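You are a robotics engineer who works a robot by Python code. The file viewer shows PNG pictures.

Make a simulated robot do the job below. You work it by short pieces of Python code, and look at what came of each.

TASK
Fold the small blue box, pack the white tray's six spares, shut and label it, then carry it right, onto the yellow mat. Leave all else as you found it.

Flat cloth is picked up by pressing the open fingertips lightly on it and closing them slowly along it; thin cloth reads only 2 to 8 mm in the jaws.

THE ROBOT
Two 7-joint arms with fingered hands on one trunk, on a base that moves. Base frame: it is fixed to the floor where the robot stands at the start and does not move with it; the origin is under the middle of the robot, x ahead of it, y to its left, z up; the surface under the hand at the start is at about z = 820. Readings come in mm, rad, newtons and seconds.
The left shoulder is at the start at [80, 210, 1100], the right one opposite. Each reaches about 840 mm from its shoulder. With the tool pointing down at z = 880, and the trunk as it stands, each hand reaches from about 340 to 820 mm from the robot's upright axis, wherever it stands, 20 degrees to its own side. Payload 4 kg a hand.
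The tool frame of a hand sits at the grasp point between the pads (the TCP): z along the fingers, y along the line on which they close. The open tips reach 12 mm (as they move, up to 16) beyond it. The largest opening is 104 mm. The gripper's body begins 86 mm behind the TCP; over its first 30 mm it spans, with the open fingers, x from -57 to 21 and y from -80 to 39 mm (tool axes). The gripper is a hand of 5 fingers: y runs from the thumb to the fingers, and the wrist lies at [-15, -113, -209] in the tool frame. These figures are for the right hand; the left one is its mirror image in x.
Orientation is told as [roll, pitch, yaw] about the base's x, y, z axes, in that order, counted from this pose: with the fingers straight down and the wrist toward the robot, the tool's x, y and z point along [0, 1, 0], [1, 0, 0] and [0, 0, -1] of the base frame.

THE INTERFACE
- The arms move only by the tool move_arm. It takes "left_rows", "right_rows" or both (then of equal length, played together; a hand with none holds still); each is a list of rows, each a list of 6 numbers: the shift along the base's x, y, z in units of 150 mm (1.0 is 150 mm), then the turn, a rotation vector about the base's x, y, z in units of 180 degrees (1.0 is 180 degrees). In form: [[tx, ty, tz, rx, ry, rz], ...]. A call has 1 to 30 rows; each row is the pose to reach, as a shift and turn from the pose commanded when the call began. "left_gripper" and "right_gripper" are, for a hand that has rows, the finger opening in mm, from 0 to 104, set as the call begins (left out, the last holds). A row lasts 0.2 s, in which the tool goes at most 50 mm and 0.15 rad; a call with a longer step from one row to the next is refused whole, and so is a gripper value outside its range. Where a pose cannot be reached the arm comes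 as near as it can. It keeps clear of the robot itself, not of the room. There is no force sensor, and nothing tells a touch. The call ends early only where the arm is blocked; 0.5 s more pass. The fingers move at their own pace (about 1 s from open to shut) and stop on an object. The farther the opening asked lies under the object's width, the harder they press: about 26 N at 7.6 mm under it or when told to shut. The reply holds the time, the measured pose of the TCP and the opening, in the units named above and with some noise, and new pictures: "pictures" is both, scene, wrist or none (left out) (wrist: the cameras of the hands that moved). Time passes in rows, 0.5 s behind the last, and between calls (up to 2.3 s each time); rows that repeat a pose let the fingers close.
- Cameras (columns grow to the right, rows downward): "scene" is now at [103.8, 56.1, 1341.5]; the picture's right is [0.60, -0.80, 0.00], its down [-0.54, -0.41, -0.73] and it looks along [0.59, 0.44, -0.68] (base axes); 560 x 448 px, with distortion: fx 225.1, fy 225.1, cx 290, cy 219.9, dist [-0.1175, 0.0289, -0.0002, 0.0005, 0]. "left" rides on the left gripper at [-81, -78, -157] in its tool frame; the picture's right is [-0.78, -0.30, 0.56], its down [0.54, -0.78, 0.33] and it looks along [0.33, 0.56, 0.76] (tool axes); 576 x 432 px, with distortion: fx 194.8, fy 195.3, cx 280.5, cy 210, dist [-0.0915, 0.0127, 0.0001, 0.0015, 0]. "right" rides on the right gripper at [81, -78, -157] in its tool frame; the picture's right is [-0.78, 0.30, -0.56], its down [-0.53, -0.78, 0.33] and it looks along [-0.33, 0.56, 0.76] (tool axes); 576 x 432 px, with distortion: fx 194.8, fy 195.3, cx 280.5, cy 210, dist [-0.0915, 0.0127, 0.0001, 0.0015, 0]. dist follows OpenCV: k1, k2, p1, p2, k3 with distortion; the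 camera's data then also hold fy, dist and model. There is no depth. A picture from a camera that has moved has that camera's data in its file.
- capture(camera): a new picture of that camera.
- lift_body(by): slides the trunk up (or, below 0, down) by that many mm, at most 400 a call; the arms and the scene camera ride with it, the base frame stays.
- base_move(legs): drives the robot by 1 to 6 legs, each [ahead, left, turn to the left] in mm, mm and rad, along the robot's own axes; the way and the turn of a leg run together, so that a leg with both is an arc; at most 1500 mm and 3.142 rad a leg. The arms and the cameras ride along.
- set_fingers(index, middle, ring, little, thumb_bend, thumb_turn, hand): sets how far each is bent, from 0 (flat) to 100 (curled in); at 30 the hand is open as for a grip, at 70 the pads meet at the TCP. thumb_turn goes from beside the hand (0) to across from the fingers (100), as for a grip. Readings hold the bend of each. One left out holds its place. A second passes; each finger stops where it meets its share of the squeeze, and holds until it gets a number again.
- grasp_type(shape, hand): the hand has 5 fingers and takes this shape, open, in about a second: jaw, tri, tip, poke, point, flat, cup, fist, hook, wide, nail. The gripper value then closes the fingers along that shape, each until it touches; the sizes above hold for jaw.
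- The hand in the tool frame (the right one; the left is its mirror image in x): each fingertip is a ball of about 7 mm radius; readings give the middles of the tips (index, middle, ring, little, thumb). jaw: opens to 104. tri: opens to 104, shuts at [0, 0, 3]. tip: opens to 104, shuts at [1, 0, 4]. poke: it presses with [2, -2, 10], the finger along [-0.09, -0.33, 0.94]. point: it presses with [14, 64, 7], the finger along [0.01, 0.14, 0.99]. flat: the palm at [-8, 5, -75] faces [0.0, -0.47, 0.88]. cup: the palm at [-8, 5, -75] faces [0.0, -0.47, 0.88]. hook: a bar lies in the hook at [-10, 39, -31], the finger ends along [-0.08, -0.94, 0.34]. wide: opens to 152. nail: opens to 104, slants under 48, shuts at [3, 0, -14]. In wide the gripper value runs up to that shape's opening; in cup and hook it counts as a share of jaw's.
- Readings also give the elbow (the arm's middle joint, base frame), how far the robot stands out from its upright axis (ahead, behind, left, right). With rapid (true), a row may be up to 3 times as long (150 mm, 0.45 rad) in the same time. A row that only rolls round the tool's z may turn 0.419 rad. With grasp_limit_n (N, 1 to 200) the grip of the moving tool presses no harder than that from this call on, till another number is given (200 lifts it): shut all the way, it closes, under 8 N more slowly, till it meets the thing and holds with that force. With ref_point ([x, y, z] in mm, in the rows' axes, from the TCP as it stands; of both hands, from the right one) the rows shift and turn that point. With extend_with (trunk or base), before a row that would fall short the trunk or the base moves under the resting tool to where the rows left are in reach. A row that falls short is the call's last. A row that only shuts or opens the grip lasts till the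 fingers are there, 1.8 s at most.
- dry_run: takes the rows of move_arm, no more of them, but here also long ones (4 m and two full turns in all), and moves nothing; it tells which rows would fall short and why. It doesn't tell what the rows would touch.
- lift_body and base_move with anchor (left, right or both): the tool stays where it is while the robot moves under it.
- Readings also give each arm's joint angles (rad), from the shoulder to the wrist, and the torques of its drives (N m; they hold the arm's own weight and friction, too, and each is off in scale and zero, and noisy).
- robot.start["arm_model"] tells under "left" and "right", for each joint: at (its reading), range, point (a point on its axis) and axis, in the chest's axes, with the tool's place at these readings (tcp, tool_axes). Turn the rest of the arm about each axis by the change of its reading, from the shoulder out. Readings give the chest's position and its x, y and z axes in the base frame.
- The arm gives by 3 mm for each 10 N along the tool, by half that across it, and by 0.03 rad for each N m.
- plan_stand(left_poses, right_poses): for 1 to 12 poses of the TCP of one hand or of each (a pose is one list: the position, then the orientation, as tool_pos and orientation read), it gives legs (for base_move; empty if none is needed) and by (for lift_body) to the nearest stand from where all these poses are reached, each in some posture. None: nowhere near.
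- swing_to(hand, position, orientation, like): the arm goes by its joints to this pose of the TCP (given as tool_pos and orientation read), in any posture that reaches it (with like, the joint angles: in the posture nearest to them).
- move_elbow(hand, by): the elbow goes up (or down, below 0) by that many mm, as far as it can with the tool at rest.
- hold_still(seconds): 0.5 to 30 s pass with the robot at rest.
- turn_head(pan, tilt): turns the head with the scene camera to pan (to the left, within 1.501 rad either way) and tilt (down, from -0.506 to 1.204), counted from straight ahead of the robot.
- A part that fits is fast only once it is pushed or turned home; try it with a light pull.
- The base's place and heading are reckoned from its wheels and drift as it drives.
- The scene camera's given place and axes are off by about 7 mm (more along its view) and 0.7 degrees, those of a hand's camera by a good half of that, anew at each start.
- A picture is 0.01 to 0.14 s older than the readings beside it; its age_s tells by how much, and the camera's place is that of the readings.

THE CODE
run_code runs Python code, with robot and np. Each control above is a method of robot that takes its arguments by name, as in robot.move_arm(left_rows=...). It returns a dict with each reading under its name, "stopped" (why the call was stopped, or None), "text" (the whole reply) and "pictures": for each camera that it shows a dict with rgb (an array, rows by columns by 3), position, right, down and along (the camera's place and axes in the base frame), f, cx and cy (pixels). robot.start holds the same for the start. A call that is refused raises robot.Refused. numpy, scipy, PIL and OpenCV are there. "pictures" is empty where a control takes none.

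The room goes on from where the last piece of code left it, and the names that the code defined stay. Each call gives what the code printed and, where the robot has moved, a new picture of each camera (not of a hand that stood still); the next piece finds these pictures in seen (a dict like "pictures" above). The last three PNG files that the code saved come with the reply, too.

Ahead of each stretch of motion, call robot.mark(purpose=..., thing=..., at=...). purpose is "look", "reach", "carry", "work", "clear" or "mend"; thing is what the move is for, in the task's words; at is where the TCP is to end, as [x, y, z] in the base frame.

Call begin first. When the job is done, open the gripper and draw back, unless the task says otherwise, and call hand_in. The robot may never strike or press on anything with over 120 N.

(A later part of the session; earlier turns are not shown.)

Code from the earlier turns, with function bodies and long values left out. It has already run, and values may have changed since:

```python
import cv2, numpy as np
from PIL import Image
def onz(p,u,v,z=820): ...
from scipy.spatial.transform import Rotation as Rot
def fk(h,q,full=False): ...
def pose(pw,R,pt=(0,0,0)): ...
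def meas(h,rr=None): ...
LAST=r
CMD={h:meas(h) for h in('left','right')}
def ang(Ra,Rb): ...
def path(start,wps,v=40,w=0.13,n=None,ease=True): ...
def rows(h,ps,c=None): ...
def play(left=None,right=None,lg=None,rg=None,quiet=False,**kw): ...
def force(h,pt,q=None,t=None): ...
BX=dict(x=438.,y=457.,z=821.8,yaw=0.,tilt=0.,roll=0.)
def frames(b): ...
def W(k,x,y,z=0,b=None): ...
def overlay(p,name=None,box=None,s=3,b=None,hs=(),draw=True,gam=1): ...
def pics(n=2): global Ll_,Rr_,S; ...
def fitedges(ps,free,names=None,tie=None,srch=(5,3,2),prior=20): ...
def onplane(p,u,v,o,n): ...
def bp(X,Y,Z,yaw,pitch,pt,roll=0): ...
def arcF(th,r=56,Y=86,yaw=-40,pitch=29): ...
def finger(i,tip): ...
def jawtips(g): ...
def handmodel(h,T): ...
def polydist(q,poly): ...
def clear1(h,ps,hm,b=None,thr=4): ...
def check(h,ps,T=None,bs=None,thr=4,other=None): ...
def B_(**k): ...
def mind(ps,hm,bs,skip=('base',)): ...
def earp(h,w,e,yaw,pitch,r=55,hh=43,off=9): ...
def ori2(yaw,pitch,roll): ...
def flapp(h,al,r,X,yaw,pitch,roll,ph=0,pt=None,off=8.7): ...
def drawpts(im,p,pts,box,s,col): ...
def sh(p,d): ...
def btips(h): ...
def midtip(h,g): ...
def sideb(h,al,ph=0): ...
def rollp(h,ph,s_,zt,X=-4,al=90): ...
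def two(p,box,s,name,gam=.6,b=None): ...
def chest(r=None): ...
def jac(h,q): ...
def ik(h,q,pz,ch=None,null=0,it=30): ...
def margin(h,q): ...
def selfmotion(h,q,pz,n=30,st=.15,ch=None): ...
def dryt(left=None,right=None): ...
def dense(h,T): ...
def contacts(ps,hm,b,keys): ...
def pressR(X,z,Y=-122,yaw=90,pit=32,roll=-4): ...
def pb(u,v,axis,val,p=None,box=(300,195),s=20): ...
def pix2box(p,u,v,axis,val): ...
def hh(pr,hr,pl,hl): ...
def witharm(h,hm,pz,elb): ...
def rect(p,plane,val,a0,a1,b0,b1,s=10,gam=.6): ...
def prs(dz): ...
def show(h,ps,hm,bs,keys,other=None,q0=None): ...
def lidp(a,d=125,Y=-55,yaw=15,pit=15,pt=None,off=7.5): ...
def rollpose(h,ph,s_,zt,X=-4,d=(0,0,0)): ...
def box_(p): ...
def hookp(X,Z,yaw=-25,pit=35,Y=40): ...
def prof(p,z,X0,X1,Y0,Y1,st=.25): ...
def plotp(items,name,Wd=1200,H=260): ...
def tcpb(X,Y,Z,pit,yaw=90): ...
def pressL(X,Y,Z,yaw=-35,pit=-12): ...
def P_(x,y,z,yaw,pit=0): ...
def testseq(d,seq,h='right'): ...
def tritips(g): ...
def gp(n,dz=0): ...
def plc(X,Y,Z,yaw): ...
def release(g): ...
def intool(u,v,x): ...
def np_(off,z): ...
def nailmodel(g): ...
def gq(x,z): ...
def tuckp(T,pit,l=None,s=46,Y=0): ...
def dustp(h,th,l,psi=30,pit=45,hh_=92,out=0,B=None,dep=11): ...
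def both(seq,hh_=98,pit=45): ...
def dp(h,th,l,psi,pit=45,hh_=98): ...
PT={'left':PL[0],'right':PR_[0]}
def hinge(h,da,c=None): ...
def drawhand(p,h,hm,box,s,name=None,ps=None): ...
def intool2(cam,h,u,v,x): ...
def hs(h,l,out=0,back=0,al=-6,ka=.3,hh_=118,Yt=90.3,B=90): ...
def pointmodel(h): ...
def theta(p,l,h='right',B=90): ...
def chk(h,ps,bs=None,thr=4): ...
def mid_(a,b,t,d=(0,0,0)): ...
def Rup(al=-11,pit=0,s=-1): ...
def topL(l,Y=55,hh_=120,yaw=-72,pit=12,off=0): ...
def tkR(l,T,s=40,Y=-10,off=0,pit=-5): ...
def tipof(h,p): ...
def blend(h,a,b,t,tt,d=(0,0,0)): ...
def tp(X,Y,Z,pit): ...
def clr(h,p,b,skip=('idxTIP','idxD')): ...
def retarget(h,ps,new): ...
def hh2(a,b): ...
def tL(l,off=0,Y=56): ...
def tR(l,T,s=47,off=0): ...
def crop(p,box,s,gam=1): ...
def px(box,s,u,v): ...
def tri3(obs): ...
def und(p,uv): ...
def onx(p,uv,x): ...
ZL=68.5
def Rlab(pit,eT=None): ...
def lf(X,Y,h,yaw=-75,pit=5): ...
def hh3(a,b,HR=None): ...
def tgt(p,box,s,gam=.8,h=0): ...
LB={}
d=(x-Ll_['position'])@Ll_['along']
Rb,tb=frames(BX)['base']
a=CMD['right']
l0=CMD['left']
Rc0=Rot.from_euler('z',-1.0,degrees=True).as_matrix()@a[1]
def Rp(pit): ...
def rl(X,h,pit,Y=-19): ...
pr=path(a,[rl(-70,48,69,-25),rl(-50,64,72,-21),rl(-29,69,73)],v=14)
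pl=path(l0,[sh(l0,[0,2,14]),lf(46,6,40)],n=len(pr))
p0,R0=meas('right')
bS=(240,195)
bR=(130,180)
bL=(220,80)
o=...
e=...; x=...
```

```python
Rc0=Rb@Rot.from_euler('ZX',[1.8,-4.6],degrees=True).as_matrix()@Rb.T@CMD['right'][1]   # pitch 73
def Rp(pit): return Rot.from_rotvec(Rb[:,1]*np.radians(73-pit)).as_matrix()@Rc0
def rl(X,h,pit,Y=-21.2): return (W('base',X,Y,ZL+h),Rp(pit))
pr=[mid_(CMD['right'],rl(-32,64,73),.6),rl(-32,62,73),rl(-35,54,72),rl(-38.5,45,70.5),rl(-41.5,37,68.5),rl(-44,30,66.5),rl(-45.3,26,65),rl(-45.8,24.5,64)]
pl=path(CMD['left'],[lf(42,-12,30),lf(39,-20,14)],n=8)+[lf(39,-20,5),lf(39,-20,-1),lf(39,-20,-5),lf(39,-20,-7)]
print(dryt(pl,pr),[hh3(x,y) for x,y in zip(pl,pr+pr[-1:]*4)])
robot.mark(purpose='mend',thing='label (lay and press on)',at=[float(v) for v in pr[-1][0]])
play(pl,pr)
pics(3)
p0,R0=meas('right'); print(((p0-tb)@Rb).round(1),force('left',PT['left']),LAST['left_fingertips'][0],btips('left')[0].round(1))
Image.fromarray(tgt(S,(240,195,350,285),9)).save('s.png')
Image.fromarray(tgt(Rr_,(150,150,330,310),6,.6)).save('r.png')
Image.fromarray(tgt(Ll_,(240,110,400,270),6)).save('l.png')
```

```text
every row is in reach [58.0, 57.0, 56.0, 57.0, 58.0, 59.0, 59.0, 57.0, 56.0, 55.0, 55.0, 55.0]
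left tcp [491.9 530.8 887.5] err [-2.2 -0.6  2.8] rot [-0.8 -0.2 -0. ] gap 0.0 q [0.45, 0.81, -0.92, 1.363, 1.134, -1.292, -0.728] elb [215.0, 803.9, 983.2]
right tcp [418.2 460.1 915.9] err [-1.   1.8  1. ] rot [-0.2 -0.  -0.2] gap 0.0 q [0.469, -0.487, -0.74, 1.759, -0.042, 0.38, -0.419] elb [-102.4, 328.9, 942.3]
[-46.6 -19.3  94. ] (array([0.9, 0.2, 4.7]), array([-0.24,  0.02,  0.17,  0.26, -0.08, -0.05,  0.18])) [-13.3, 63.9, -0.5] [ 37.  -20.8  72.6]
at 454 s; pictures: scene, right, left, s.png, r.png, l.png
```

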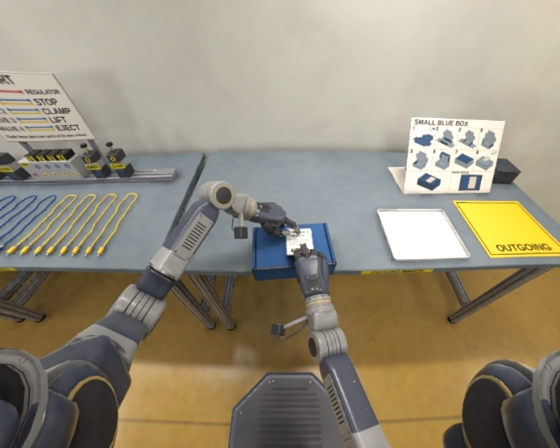

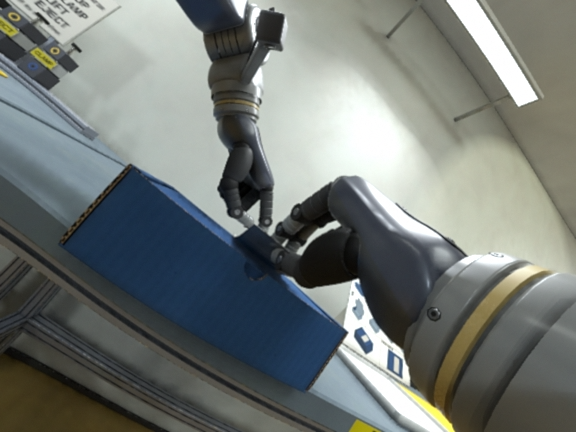

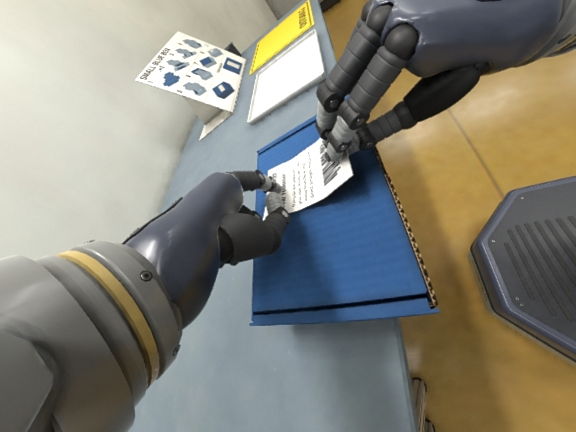

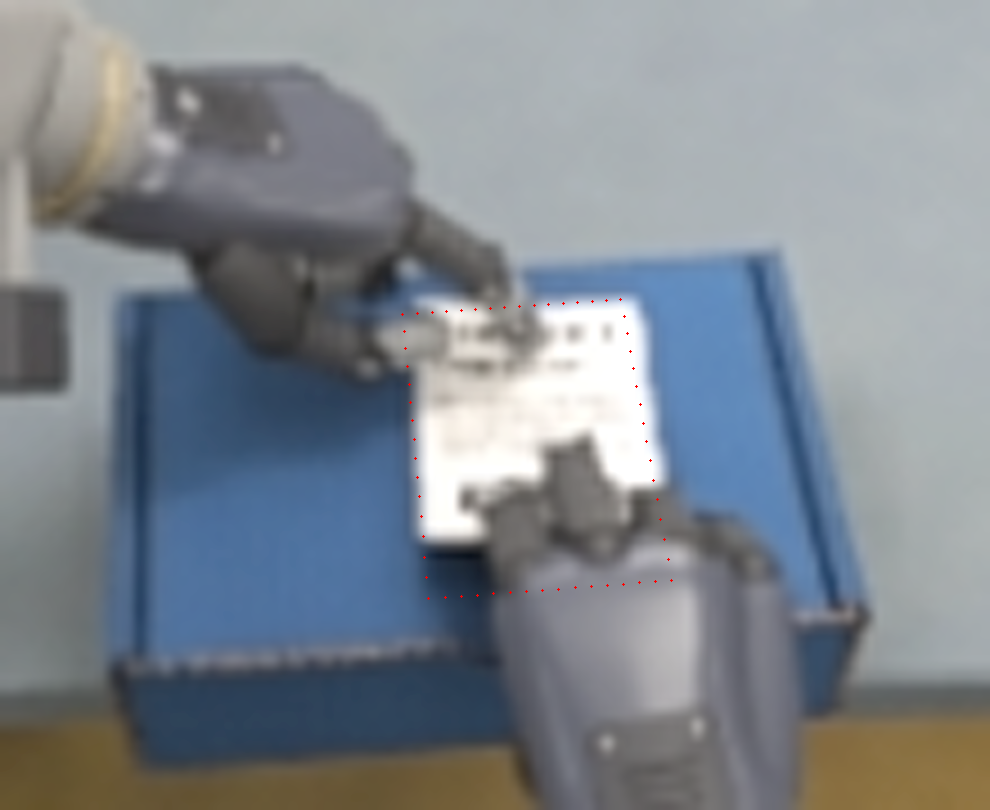

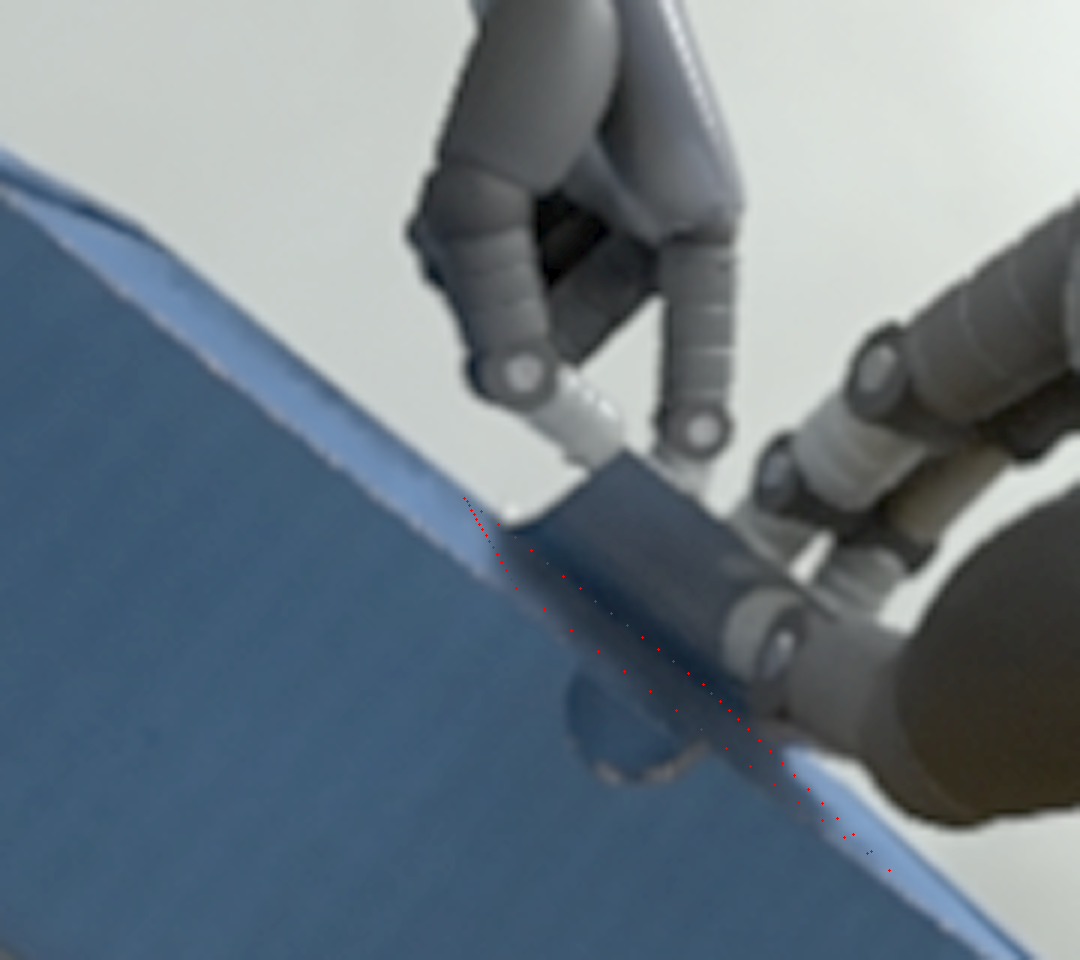

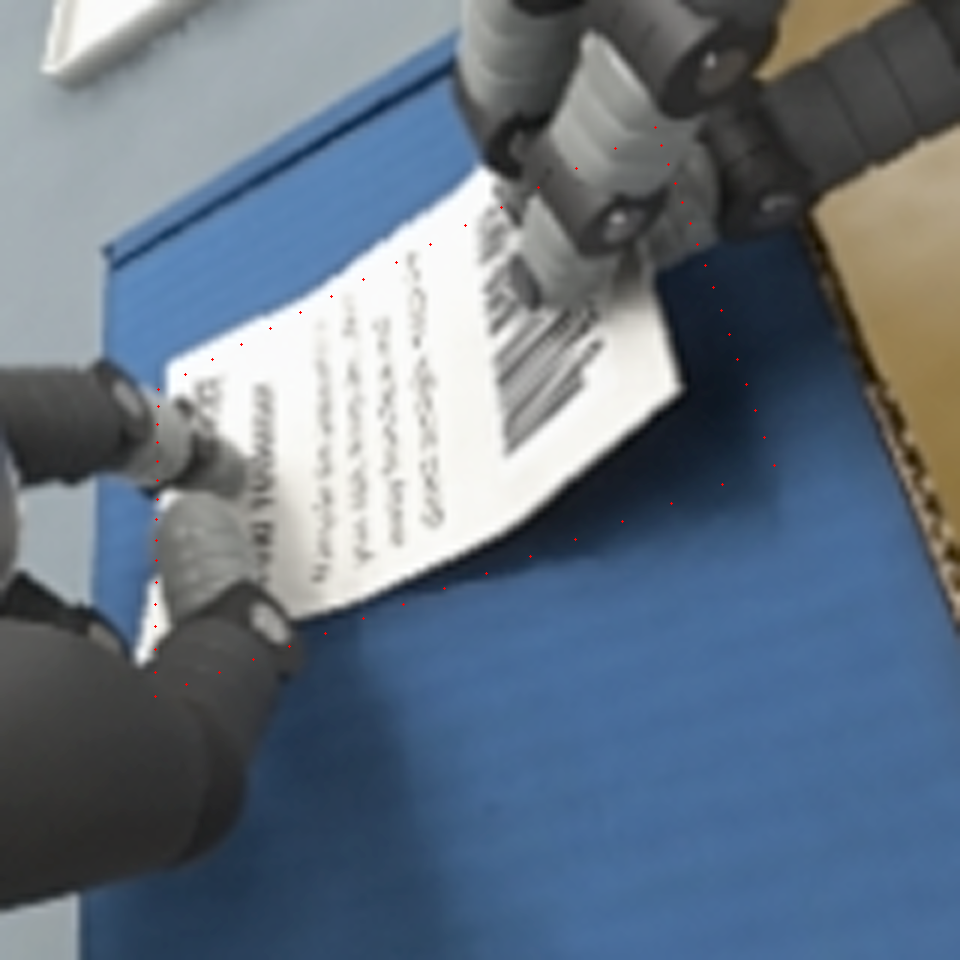

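```python
bS=(240,195);bR=(150,150);bL=(240,110)
zl=tb[2]+68
for k,u in dict(farR=(167,361),farEdge=(134,650),leftEdge1=(305,621),kinkR=(300,296)).items(): print(k,((onz(Ll_,*px(bL,6,*u),zl)-tb)@Rb).round(1))
for k,u in dict(farR=(638,296),farL=(413,297),boxBL=(115,294),boxBR=(779,248),boxFL=(108,671),boxFR=(868,604)).items(): print('S',k,((onz(S,*px(bS,9,*u),zl)-tb)@Rb).round(1))
x,e=tri3([(Ll_,px(bL,6,684,388)),(S,px(bS,9,419,544)),(Rr_,px(bR,6,628,452))]); print('nearL',((x-tb)@Rb).round(1),e,((x-p0)@R0).round(1))
Image.fromarray(rect(Ll_,'z',68,-90,90,-130,130,4,.9)).save('a.png')
Image.fromarray(rect(S,'z',68,-90,90,-130,130,4,.9)).save('b.png')
print(LAST['right_fingertips'])
```

```text
farR [ 54.  -65.6  68. ]
farEdge [61.9  5.7 68. ]
leftEdge1 [22.3 13.8 68. ]
kinkR [ 18.2 -63.4  68. ]
S farR [ 57.6 -64.3  68. ]
S farL [63.8 13.9 68. ]
S boxBL [ 73.9 117.6  68. ]
S boxBR [  75.4 -117.7   68. ]
S boxFL [-75.1 116.7  68. ]
S boxFR [ -71.7 -117.6   68. ]
nearL [-53.4  18.8  93.6] [0.7, 1.7, 1.7] [38.1  2.1 -6.3]
[[9.3, 4.2, 3.6], [-9.0, 1.2, 2.5], [-24.2, -4.8, -65.7], [-37.5, -5.6, -71.3], [0.5, -9.3, 3.1]]
at 454 s; pictures: a.png, b.png
```

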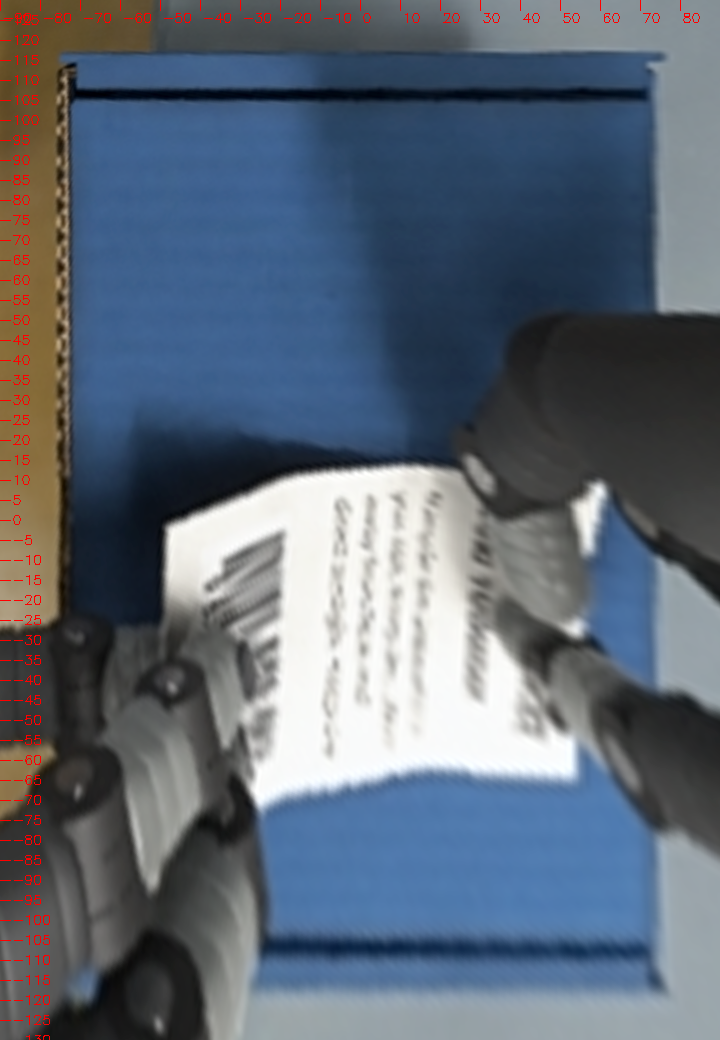

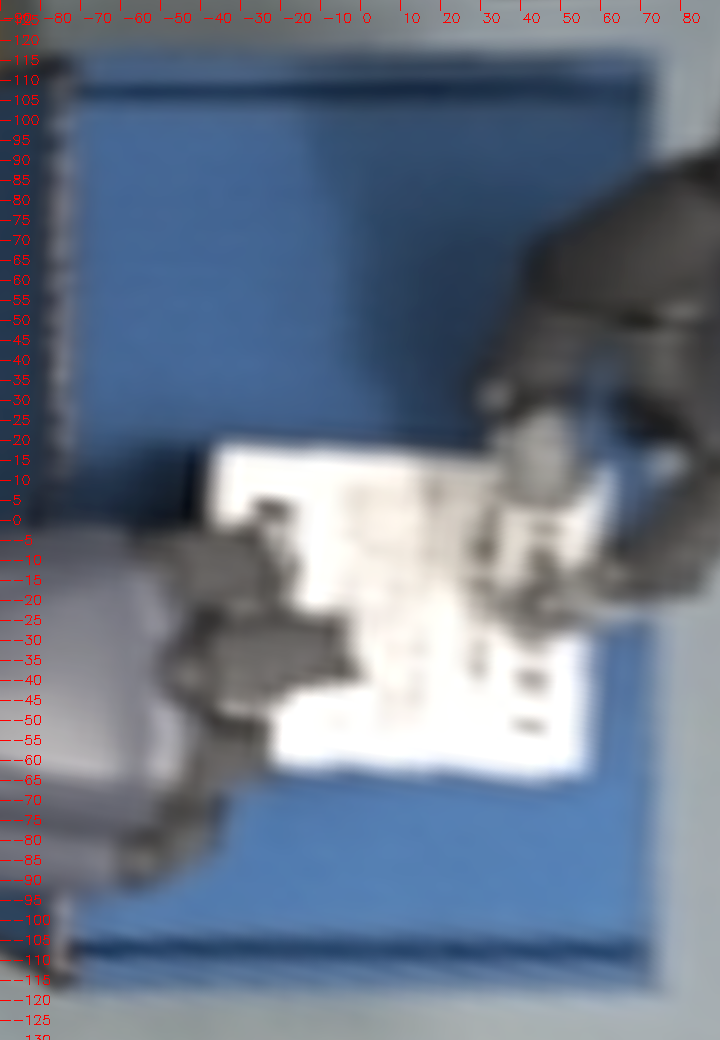

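```python
a=CMD['right']
robot.mark(purpose='work',thing='label (press on, let go)',at=[float(v) for v in lf(39,-20,-9.5)[0]])
play(left=[lf(39,-20,-9.5)]*2,right=[sh(a,[0,0,1])]*2,rg=14)
print(force('left',PT['left'])[0],LAST['left_fingertips'][0],btips('left')[0].round(1),LAST['right_fingertips'])
pr=[sh(a,Rb@np.array(d)) for d in([-2,0,1],[-5,0,1],[-9,0,1],[-14,0,1],[-19,0,1])]
robot.mark(purpose='clear',thing='label',at=[float(v) for v in pr[-1][0]])
play(right=pr)
pics(3)
print(force('left',PT['left'])[0],force('right',[0,0,3])[0])
Image.fromarray(tgt(S,(240,195,350,285),9)).save('s.png')
Image.fromarray(tgt(Rr_,(150,150,330,310),6,.6)).save('r.png')
Image.fromarray(tgt(Ll_,(240,110,400,270),6)).save('l.png')
```

```text
left tcp [493.6 530.7 887.6] err [-0.5 -0.7  5.4] rot [-1.4 -0.2  0. ] gap 0.0 q [0.452, 0.806, -0.915, 1.356, 1.143, -1.288, -0.737] elb [211.2, 803.1, 982.7]
right tcp [418.8 461.  916.5] err [-0.4  2.7  0.6] rot [-0.2 -0.1  0.1] gap 13.3 q [0.469, -0.487, -0.742, 1.763, -0.042, 0.375, -0.419] elb [-102.4, 328.9, 942.3]
[0.7 0.5 7.1] [-13.3, 63.9, -0.5] [ 38.8 -21.   73.4] [[8.5, 11.8, 3.5], [-9.8, 10.7, 2.9], [-24.5, -5.5, -63.3], [-36.9, -6.1, -68.5], [1.2, -16.5, 4.2]]
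right tcp [398.3 457.  918.3] err [-2.   0.5  2.4] rot [-0.2 -0.1  0. ] gap 15.4 q [0.405, -0.543, -0.682, 1.798, -0.061, 0.405, -0.41] elb [-121.1, 327.5, 951.9]
[ 0.1 -2.   7.1] [-0.9  1.2  2.4]
at 456 s; pictures: scene, right, left, s.png, r.png, l.png
```

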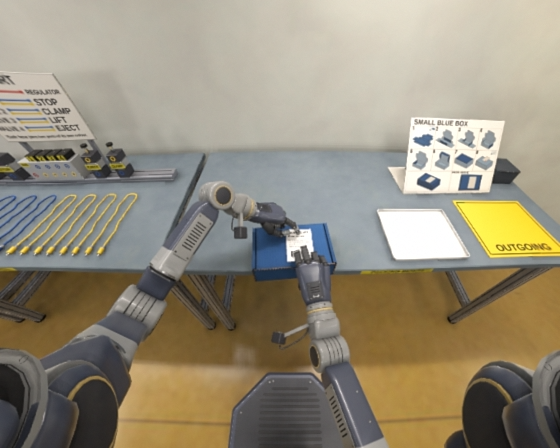

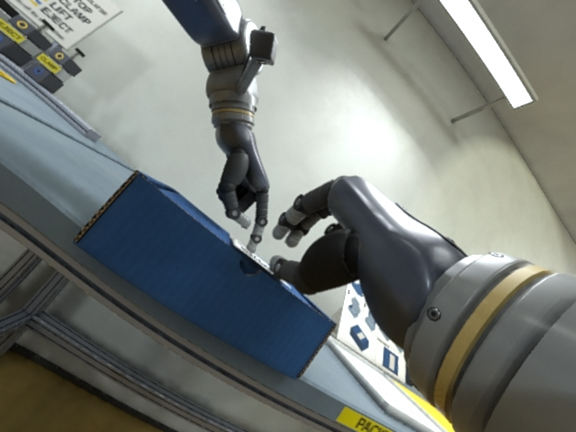

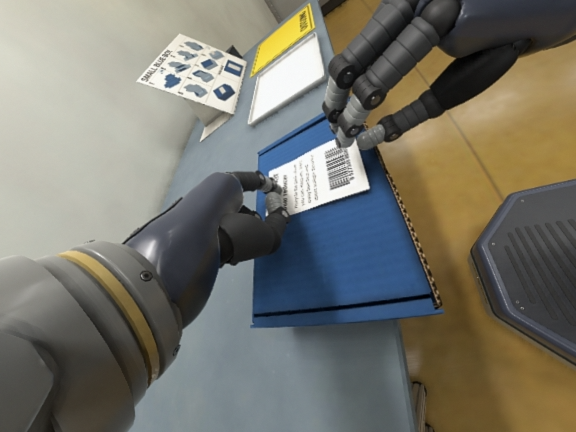

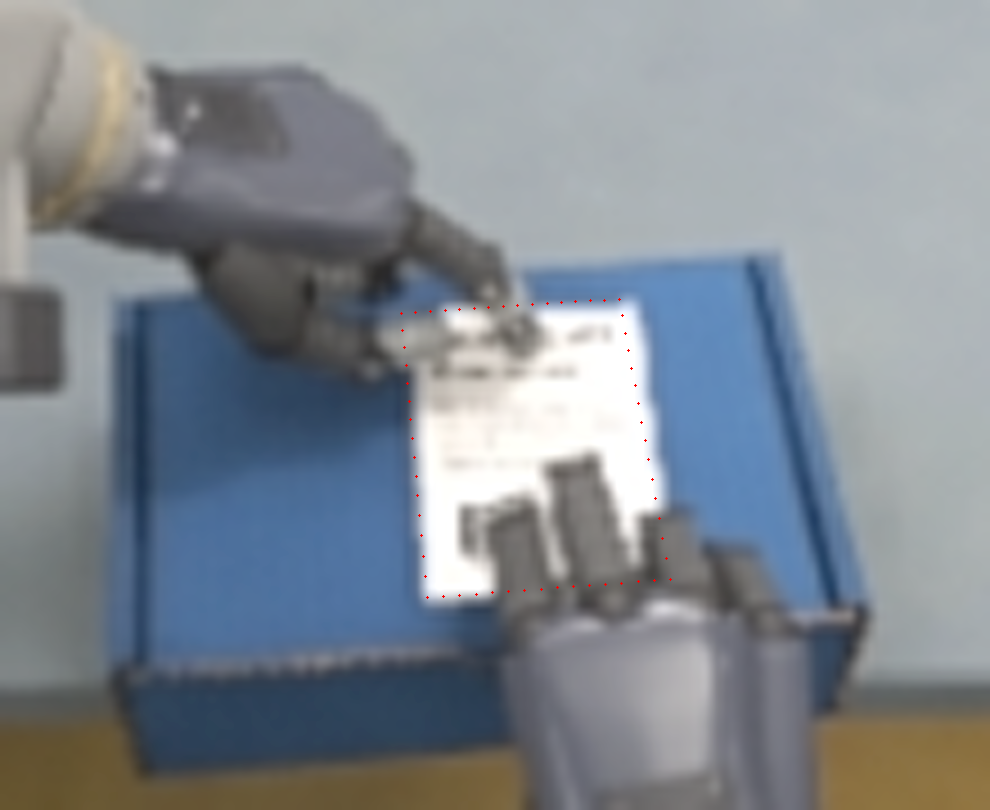

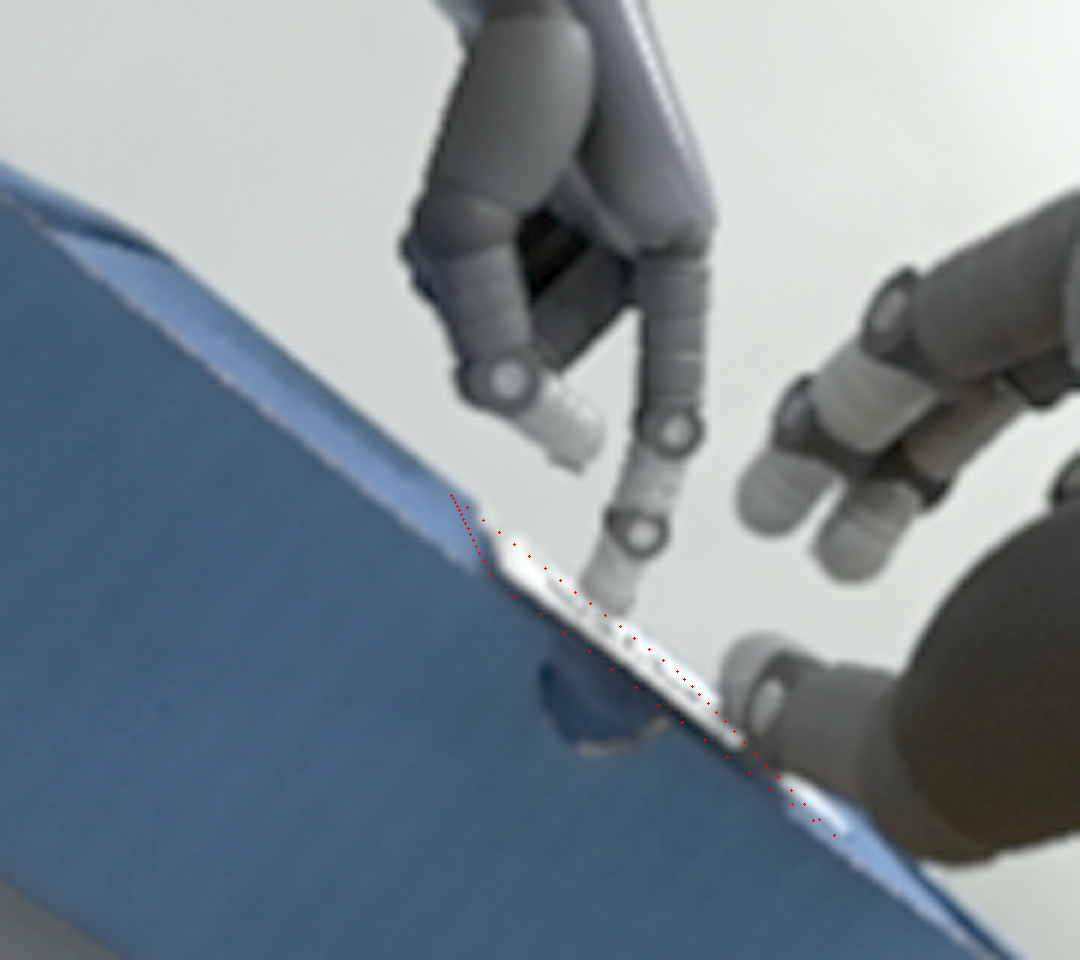

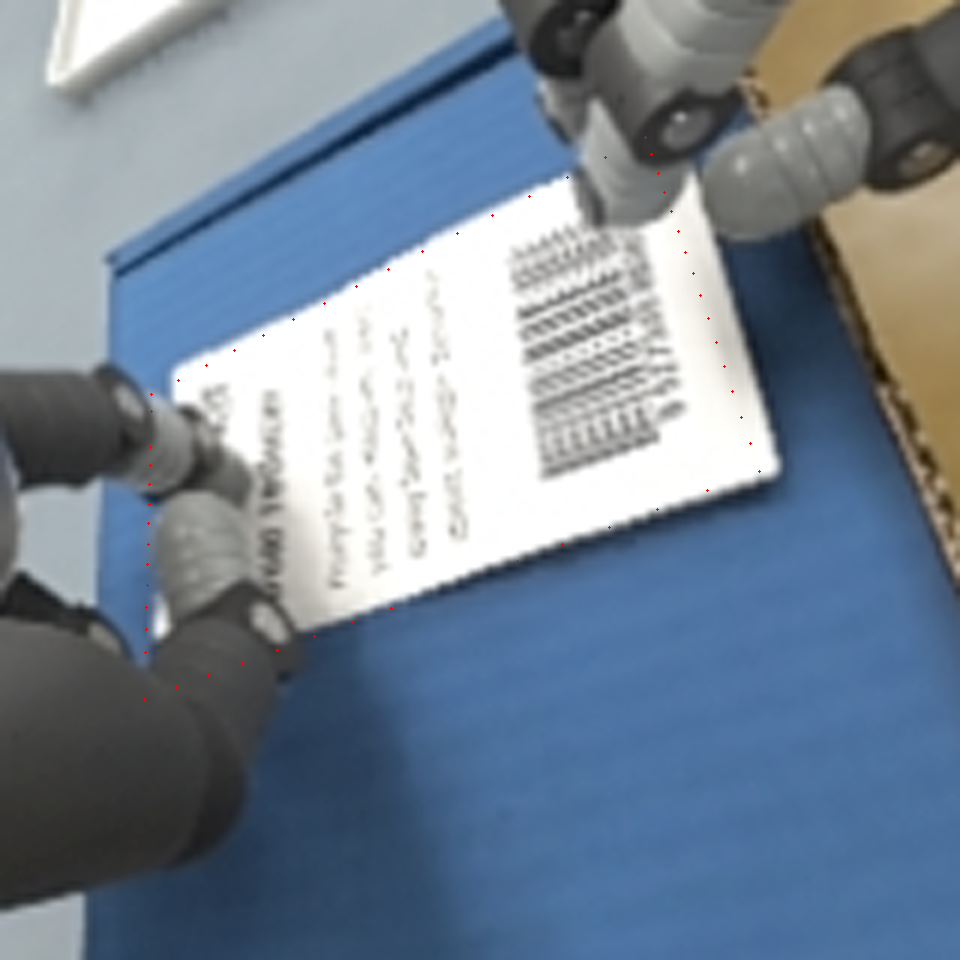

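```python
BX.update(x=461,y=483.8,yaw=5.7)
fitedges([S,Rr_,Ll_],['x','y','yaw','lid'],names=['F','lid','oL','oR'],srch=(2,1.5)); BX.update(lid=90.5)
Rb,tb=frames(BX)['base']
TJ=jawtips(104); print(TJ)
HJ={h:handmodel(h,TJ*([1,1,1] if h=='right' else [-1,1,1])) for h in('left','right')}
def grip(h,phi,psi,nx=0.06,X=-3,Z=42,out=0,R_=None,t_=None):
    R_=Rb if R_ is None else R_; t_=tb if t_ is None else t_
    n=np.array([nx,np.cos(np.radians(psi)),-np.sin(np.radians(psi))]); n/=np.linalg.norm(n)
    f=np.array([0,np.sin(np.radians(psi)),np.cos(np.radians(psi))]); f-=n*(f@n); f/=np.linalg.norm(f)
    N=np.array([0,-1.,0]); F=np.array([np.cos(np.radians(phi)),0,-np.sin(np.radians(phi))])
    R=np.array([N,F,np.cross(N,F)]).T@np.array([n,f,np.cross(n,f)])
    pt=TJ[1].copy(); c=np.array([X,-(116.8+7+out),Z])
    if h=='left':
        R=np.diag([1,-1,1])@R@np.diag([-1,1,1]); pt=pt*[-1,1,1]; c=c*[1,-1,1]
    return pose(R_@c+t_,R_@R,pt)
def clrb(h,p):
    nm,P_,rad=HJ[h]; Q=(P_@p[1].T+p[0]-tb)@Rb
    d=np.linalg.norm(np.maximum(np.abs(Q-[0,0,33.5])-[75.5,116.8,35.5],0),axis=1)-rad
    k=[i for i,n in enumerate(nm) if n not in('idxTIP','midTIP','ringTIP','idxD','midD','ringD')]; j=k[d[k].argmin()]; t=(Q[:,2]+1.9-rad); i=t.argmin()
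    return [round(float(d[nm.index(n)]),1) for n in('idxTIP','midTIP','ringTIP')],(nm[j],round(float(d[j]))),(nm[i],round(float(t[i])))
for phi in(35,45,55,65):
  for psi in(40,50,60):
    o=[]
    for h in('right','left'):
        g=grip(h,phi,psi); q=np.array(LAST[h+'_joint angles'])
        for p in path(CMD[h],[sh(g,[0,0,60]),g]): q,e=ik(h,q,p)
        o.append((q.round(1).tolist(),float(margin(h,q).min().round(2))))
    print(phi,psi,clrb('right',grip('right',phi,psi)),o)
```

```text
{'x': 460.1, 'y': 484.8, 'yaw': 5.8, 'lid': 89.7} med 0.33 786
[[  6.   59.    4. ]
 [-11.   59.    3.5]
 [-27.5  60.    0. ]
 [-42.5  60.  -19. ]
 [  0.  -60.    3. ]]
35 40 ([0.7, 0.0, 2.0], ('litP', 11), ('litTIP', 20)) [([1.7, -1.2, -0.9, 2.0, 0.1, -0.9, 0.1], -0.08), ([0.7, -0.4, -1.0, 2.0, -0.5, -0.9, 1.9], 0.53)]
35 50 ([0.6, 0.0, 2.3], ('idxM', 14), ('litTIP', 18)) [([1.8, -0.9, -1.0, 2.0, 0.2, -1.2, 0.3], 0.11), ([0.7, -0.4, -0.8, 2.1, -0.0, -0.8, 1.5], 0.48)]
35 60 ([0.6, 0.0, 2.5], ('idxM', 16), ('litTIP', 16)) [([1.6, -0.5, -1.1, 2.0, 0.5, -1.3, 0.7], 0.22), ([0.8, -0.4, -0.7, 2.1, 0.4, -0.9, 1.1], 0.5)]
45 40 ([0.7, 0.0, 2.0], ('litP', 11), ('litTIP', 26)) [([2.0, -1.6, -0.9, 2.0, -0.3, -0.9, -0.1], -0.43), ([0.4, 0.0, -0.8, 2.0, -0.3, -1.3, 2.1], 0.52)]
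45 50 ([0.6, 0.0, 2.3], ('idxM', 14), ('litTIP', 24)) [([2.0, -1.3, -1.1, 2.0, -0.2, -1.3, 0.1], -0.17), ([0.6, -0.1, -0.8, 2.1, -0.0, -1.2, 1.8], 0.48)]
45 60 ([0.6, 0.0, 2.5], ('idxM', 16), ('litTIP', 21)) [([2.1, -1.0, -1.2, 2.0, -0.0, -1.6, 0.3], -0.22), ([0.7, -0.2, -0.7, 2.1, 0.3, -1.2, 1.5], 0.49)]
55 40 ([0.7, 0.0, 2.0], ('idxM', 12), ('ringTIP', 29)) [([2.3, -1.9, -0.7, 2.0, -0.6, -0.6, -0.2], -0.77), ([0.3, 0.2, -0.7, 2.0, -0.1, -1.6, 2.2], 0.4)]
55 50 ([0.6, 0.0, 2.3], ('idxM', 14), ('ringTIP', 29)) [([2.2, -1.7, -1.0, 2.0, -0.7, -1.1, 0.0], -0.52), ([0.4, 0.1, -0.7, 2.0, 0.1, -1.5, 2.0], 0.52)]
55 60 ([0.6, 0.0, 2.5], ('idxM', 16), ('litTIP', 27)) [([2.3, -1.4, -1.2, 1.9, -0.5, -1.5, 0.2], -0.4), ([0.6, 0.1, -0.7, 2.0, 0.4, -1.4, 1.7], 0.53)]
65 40 ([0.7, 0.0, 2.0], ('idxM', 12), ('ringTIP', 32)) [([2.8, -2.2, -0.2, 1.8, -1.0, -0.1, -0.4], -1.06), ([0.2, 0.4, -0.6, 1.9, 0.1, -1.8, 2.2], 0.2)]
65 50 ([0.6, 0.0, 2.3], ('idxM', 14), ('ringTIP', 31)) [([2.5, -2.0, -0.8, 1.8, -1.2, -0.8, 0.1], -0.82), ([0.4, 0.3, -0.7, 1.9, 0.3, -1.7, 2.1], 0.31)]
65 60 ([0.6, 0.0, 2.5], ('idxM', 16), ('ringTIP', 31)) [([2.4, -1.7, -1.1, 1.8, -1.0, -1.3, 0.2], -0.55), ([0.5, 0.3, -0.6, 1.9, 0.5, -1.6, 1.9], 0.4)]
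at 456 s; pictures: none, as the robot has not moved
```

```python
def gp(h,out=0,up=0,**k): return sh(grip(h,42,52,nx=.09,out=out,**k),[0,0,up])
g=gp('right'); print(clrb('right',g),[(n,((g[0]+g[1]@p-tb)@Rb).round(0).tolist()) for n,p in zip(HJ['right'][0],HJ['right'][1]) if 'TIP' in n or n in('wrist','cam')])
a=CMD['right']; PR=gp('right',out=25,up=45)
pr=path(a,[sh(a,Rb@np.array([-15,-30,18])),mid_(a,PR,.55,(-25,-25,40)),PR],v=35,w=.125)
print(len(pr),robot.dry_run(right_rows=rows('right',pr+[gp('right',out=8),g]))['text'][:300])
HO=handmodel('right',tritips(15))
print([clear1('right',p,HO,None,12) for p in pr])
def dab(X,Y,d,n=2): return [lf(X,Y,7),lf(X,Y,-2),lf(X,Y,-d*.7-1)]+[lf(X,Y,-d)]*n
pl=[lf(39,-20,-3),lf(36,-20,8),lf(20,-21,15)]+dab(-1,-22,11)+[lf(-1,-22,-3),lf(-4,-22,7),lf(-20,-21,13)]+dab(-38,-20,14)
print(len(pl),dryt(pl,pr)); n=max(len(pl),len(pr)); ex=lambda l:l+l[-1:]*(n-len(l))
print([hh3(x,y,HO) for x,y in zip(ex(pl),ex(pr))])
```

```text
([1.1, 0.0, 1.9], ('idxM', 15), ('litTIP', 21)) [('idxTIP', [9.0, -125.0, 54.0]), ('midTIP', [-3.0, -124.0, 42.0]), ('ringTIP', [-15.0, -126.0, 30.0]), ('litTIP', [-35.0, -139.0, 26.0]), ('thTIP', [-61.0, -52.0, 118.0]), ('wrist', [-221.0, -183.0, 198.0]), ('wrist', [-194.0, -187.0, 228.0]), ('cam', [-104.0, -178.0, 258.0])]
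21 right hand would fall short: row 14, 15, 16, 17, 18, 19, 20, 21, 22, 23 (row 14: joint 5 at its end (1 is at the shoulder); short by 2.0 mm and 0.07 rad; another posture of the arm reaches the last pose; with extend_with the robot looks for a place from which the rows are in reach)
right fingertips 
[{}, {}, {}, {}, {}, {}, {}, {}, {}, {}, {}, {}, {}, {}, {}, {}, {}, {}, {}, {}, {}]
16 right hand would fall short: row 14, 15, 16, 17, 18, 19, 20, 21 (row 14: joint 5 at its end (1 is at the shoulder); short by 2.0 mm and 0.07 rad; another posture of the a
[87.0, 93.0, 81.0, 68.0, 75.0, 82.0, 88.0, 92.0, 92.0, 89.0, 81.0, 75.0, 79.0, 83.0, 85.0, 85.0, 85.0, 85.0, 85.0, 86.0, 86.0]
at 456 s; pictures: scene
```

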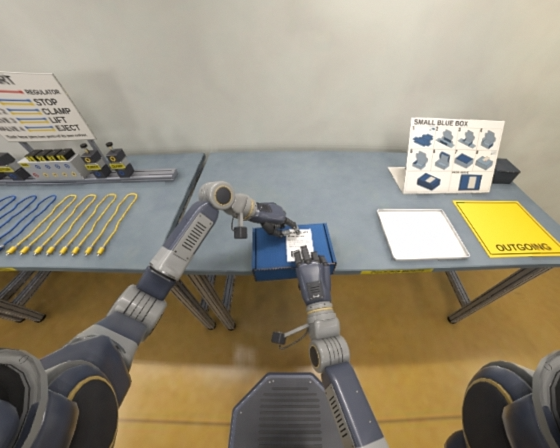

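```python
q0=np.array(LAST['right_joint angles'])
for seed in([-0.6,-0.1,0.8,2.1,0,-1.2,-1.7],[-0.6,-0.1,0.8,2.1,0,-1.2,1.7],[0.3,-0.3,-0.3,2.0,0,-1.2,0],[0,0.2,-0.3,2.0,0.5,-1.2,1],[-0.3,0.2,0.2,2.0,0,-1.2,1]):
    q,e=ik('right',seed,PR,it=60); p,R,pts,ax=fk('right',q,True); print(q.round(2),margin('right',q).min().round(2),round(e,4),np.round(pts[3],0))
```

```text
[-2.05 -1.53  1.05  2.09  0.28 -0.61 -3.07] -0.38 0.0 [ 200. -487.   -2.]
[-0.66  0.08  0.79  2.09  0.39 -1.37  1.39] 0.47 0.0 [  77. -195. -300.]
[ 0.44  0.06 -0.35  2.09  0.42 -1.34  1.46] 0.47 0.0 [  75. -218. -301.]
[ 0.19  0.06 -0.1   2.09  0.41 -1.35  1.44] 0.47 0.0 [  75. -213. -301.]
[-0.25  0.06  0.35  2.09  0.4  -1.36  1.42] 0.47 0.0 [  76. -205. -301.]
at 456 s; pictures: none, as the robot has not moved
```

```python
c_,Rc_=chest()
def wfk(h,q):
    p,R=fk(h,q); return (c_+Rc_@p,Rc_@R)
def jpath(h,start,qa,qb,end,n,bump=(0,0,0)):
    A=wfk(h,qa);B=wfk(h,qb); out=[]
    dA=start[0]-A[0]; dB=end[0]-B[0]; rA=Rot.from_matrix(start[1]@A[1].T).as_rotvec(); rB=Rot.from_matrix(end[1]@B[1].T).as_rotvec()
    for u in np.arange(1,n+1)/n:
        u=.75*u+.25*u*u*(3-2*u)
        p,R=wfk(h,qa*(1-u)+qb*u); out.append((p+dA*(1-u)+dB*u+np.array(bump)*4*u*(1-u),Rot.from_rotvec(rA*(1-u)+rB*u).as_matrix()@R))
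    return out
def steps(a,ps):
    q=[a]+ps; return round(max(ang(x[1],y[1]) for x,y in zip(q,q[1:])),3),round(max(np.linalg.norm(x[0]-y[0]) for x,y in zip(q,q[1:])))
for seed in([0.3,-0.3,-0.3,2.0,0,-1.2,0],[0.8,0.2,-0.6,2.0,0.5,-1.2,1],[0.8,-0.3,-0.6,2.0,0.5,-1.2,1]):
    qb,e=ik('right',seed,PR,it=60)
    pr=jpath('right',a,q0,qb,PR,22)
    print(qb.round(2),steps(a,pr),dryt(right=pr))
    print([((p[0]-tb)@Rb).round(0).tolist() for p in pr[::3]],[clear1('right',p,HO,None,8) for p in pr[::2]])
```

```text
[ 0.44  0.06 -0.35  2.09  0.42 -1.34  1.46] (0.11, 9) every row is in reach
[[-56.0, -27.0, 90.0], [-38.0, -43.0, 79.0], [-24.0, -60.0, 74.0], [-14.0, -75.0, 77.0], [-11.0, -89.0, 87.0], [-13.0, -100.0, 102.0], [-20.0, -109.0, 117.0], [-30.0, -116.0, 130.0]] [{'F': ('thD', 0.8), 'lid': ('thTIP', 0.1), 'T': ('thD', 1.4)}, {'F': ('thP', -3.1), 'lid': ('thTIP', -7.4), 'T': ('thP', -4.0)}, {'F': ('thP', -5.0), 'lid': ('thP', -8.3), 'T': ('thP', -5.3)}, {'F': ('thP', -1.5), 'lid': ('thP', -7.9), 'T': ('thP', -0.3), 'eFR': ('litM', 7.3), 'oR': ('litP', 5.9), 'sR': ('litP', 2.7), 'iR': ('litP', 2.7), 'dR': ('litP', 3.8)}, {'F': ('litM', 5.5), 'lid': ('thTIP', -7.3), 'T': ('thP', 6.9), 'eFR': ('litM', 4.2), 'oR': ('litP', -2.3), 'sR': ('litP', -2.3), 'iR': ('litP', 1.1), 'dR': ('litP', 5.5)}, {'lid': ('thTIP', -2.3), 'oR': ('litP', 1.5), 'sR': ('litP', 1.5), 'iR': ('ringM', 7.1), 'dR': ('midTIP', 7.7)}, {'lid': ('midTIP', 5.1), 'oR': ('litP', 8.0), 'sR': ('midTIP', 7.3), 'iR': ('midTIP', 7.3), 'dR': ('midTIP', 5.9)}, {}, {}, {}, {}]
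[ 0.71  0.07 -0.63  2.09  0.42 -1.34  1.48] (0.11, 9) every row is in reach
[[-55.0, -26.0, 91.0], [-35.0, -39.0, 85.0], [-18.0, -53.0, 85.0], [-8.0, -67.0, 90.0], [-5.0, -81.0, 100.0], [-8.0, -93.0, 111.0], [-18.0, -105.0, 122.0], [-30.0, -116.0, 130.0]] [{'F': ('thP', 2.1), 'lid': ('thTIP', 1.7), 'T': ('thD', 3.1)}, {'F': ('thP', 0.6), 'lid': ('thTIP', -2.4), 'T': ('thP', 1.5)}, {'F': ('thP', 3.5), 'lid': ('thTIP', -4.0), 'T': ('thP', 3.4)}, {'lid': ('thTIP', -2.4)}, {'lid': ('thTIP', 2.6), 'sR': ('litP', 7.7), 'iR': ('litP', 7.7)}, {'oR': ('litP', 7.2), 'sR': ('litP', 7.2)}, {}, {}, {}, {}, {}]
[ 0.84  0.08 -0.77  2.09  0.43 -1.33  1.49] (0.11, 9) every row is in reach
[[-55.0, -26.0, 92.0], [-33.0, -38.0, 89.0], [-15.0, -50.0, 91.0], [-4.0, -64.0, 97.0], [-1.0, -77.0, 107.0], [-5.0, -90.0, 117.0], [-16.0, -104.0, 125.0], [-30.0, -116.0, 130.0]] [{'F': ('thP', 2.7), 'lid': ('thTIP', 2.6), 'T': ('thD', 4.1)}, {'F': ('thP', 2.8), 'lid': ('thTIP', 0.3), 'T': ('thP', 4.5)}, {'F': ('thP', 7.5), 'lid': ('thTIP', 0.5)}, {'lid': ('thTIP', 3.7)}, {}, {}, {}, {}, {}, {}, {}]
at 456 s; pictures: scene
```

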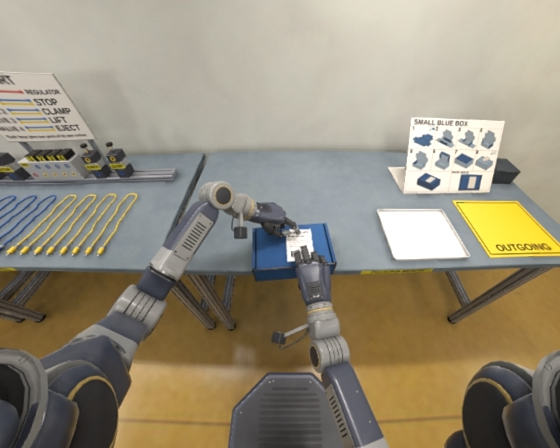

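```python
for seed,bump in(([0.8,0.2,-0.6,2.0,0.5,-1.2,1],(-22,-45,38)),([0.3,-0.3,-0.3,2.0,0,-1.2,0],(-22,-45,50)),([0.8,-0.3,-0.6,2.0,0.5,-1.2,1],(-22,-45,30))):
    qb,e=ik('right',seed,PR,it=60)
    pr=jpath('right',a,q0,qb,PR,18,bump)
    print(qb.round(2),steps(a,pr),dryt(right=pr+[gp('right',out=12,up=10),gp('right',out=-6)]))
    print([((p[0]-tb)@Rb).round(0).tolist() for p in pr[::3]],[clear1('right',p,HO,None,10) for p in pr[::2]])
    n=max(len(pl),len(pr)); print([hh3(x,y,HO) for x,y in zip(ex(pl),ex(pr))])
```

```text
[ 0.71  0.07 -0.63  2.09  0.42 -1.34  1.48] (0.135, 13) every row is in reach
[[-58.0, -34.0, 97.0], [-46.0, -70.0, 109.0], [-37.0, -101.0, 122.0], [-31.0, -119.0, 134.0], [-28.0, -125.0, 140.0], [-29.0, -122.0, 136.0]] [{'F': ('thD', 7.6), 'lid': ('thTIP', 7.6), 'T': ('thD', 8.8)}, {}, {}, {}, {}, {}, {}, {}, {}]
[69.0, 68.0, 53.0, 44.0, 56.0, 68.0, 75.0, 82.0, 85.0, 85.0, 83.0, 86.0, 91.0, 94.0, 94.0, 92.0, 89.0, 86.0]
[ 0.44  0.06 -0.35  2.09  0.42 -1.34  1.46] (0.135, 14) every row is in reach
[[-59.0, -35.0, 97.0], [-50.0, -75.0, 108.0], [-43.0, -108.0, 121.0], [-37.0, -127.0, 133.0], [-33.0, -132.0, 139.0], [-31.0, -125.0, 136.0]] [{'F': ('thD', 7.6), 'lid': ('thTIP', 7.6), 'T': ('thD', 9.0)}, {}, {}, {}, {}, {}, {}, {}, {}]
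[70.0, 71.0, 57.0, 49.0, 62.0, 74.0, 85.0, 91.0, 94.0, 95.0, 91.0, 93.0, 97.0, 99.0, 98.0, 95.0, 91.0, 86.0]
[ 0.84  0.08 -0.77  2.09  0.43 -1.33  1.49] (0.135, 13) every row is in reach
[[-57.0, -34.0, 97.0], [-44.0, -68.0, 108.0], [-33.0, -97.0, 122.0], [-27.0, -115.0, 134.0], [-25.0, -122.0, 140.0], [-27.0, -120.0, 136.0]] [{'F': ('thD', 7.4), 'lid': ('thTIP', 7.3), 'T': ('thD', 8.5)}, {}, {}, {}, {}, {}, {}, {}, {}]
[68.0, 67.0, 51.0, 41.0, 52.0, 64.0, 71.0, 77.0, 80.0, 80.0, 79.0, 83.0, 88.0, 92.0, 93.0, 91.0, 89.0, 86.0]
at 456 s; pictures: scene
```

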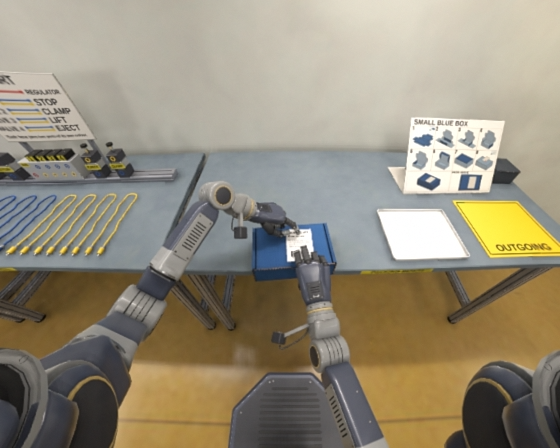

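```python
qb,e=ik('right',[0.3,-0.3,-0.3,2.0,0,-1.2,0],PR,it=60); pr=jpath('right',a,q0,qb,PR,18,(-22,-45,50))
pl=[lf(39,-20,-3),lf(37,-20,6),lf(22,-21,14)]+dab(1,-22,11.5,3)+[lf(1,-22,-3),lf(-2,-22,6),lf(-18,-21,12)]+dab(-36,-20,13.5,3)
print(len(pl),dryt(pl,pr))
robot.mark(purpose='work',thing='label (press on)',at=[float(v) for v in pl[-1][0]])
play(pl,pr)
pics(3)
print(force('left',PT['left'])[0],LAST['left_fingertips'][0],btips('left')[0].round(1))
Image.fromarray(tgt(S,(240,195,350,285),9)).save('s.png')
Image.fromarray(tgt(Rr_,(0,0,576,432),2,.8)).save('r.png')
Image.fromarray(tgt(Ll_,(180,110,380,290),5)).save('l.png')
```

```text
18 every row is in reach
left tcp [415.6 524.5 884.3] err [-1.  -0.5  6.1] rot [-1.5 -0.3  0.2] gap 0.0 q [0.627, 0.614, -1.04, 1.693, 1.012, -1.349, -0.611] elb [159.1, 807.2, 948.3]
right tcp [441.3 366.3 952.3] err [-0.8  0.3  0.5] rot [-0.1 -0.1 -0. ] gap 15.1 q [0.389, 0.054, -0.3, 2.108, 0.414, -1.351, 1.456] elb [34.8, 269.3, 899.8]
[0.5 1.2 7. ] [-14.2, 64.3, 0.3] [-37.3 -21.4  69.4]
at 460 s; pictures: scene, right, left, s.png, r.png, l.png
```

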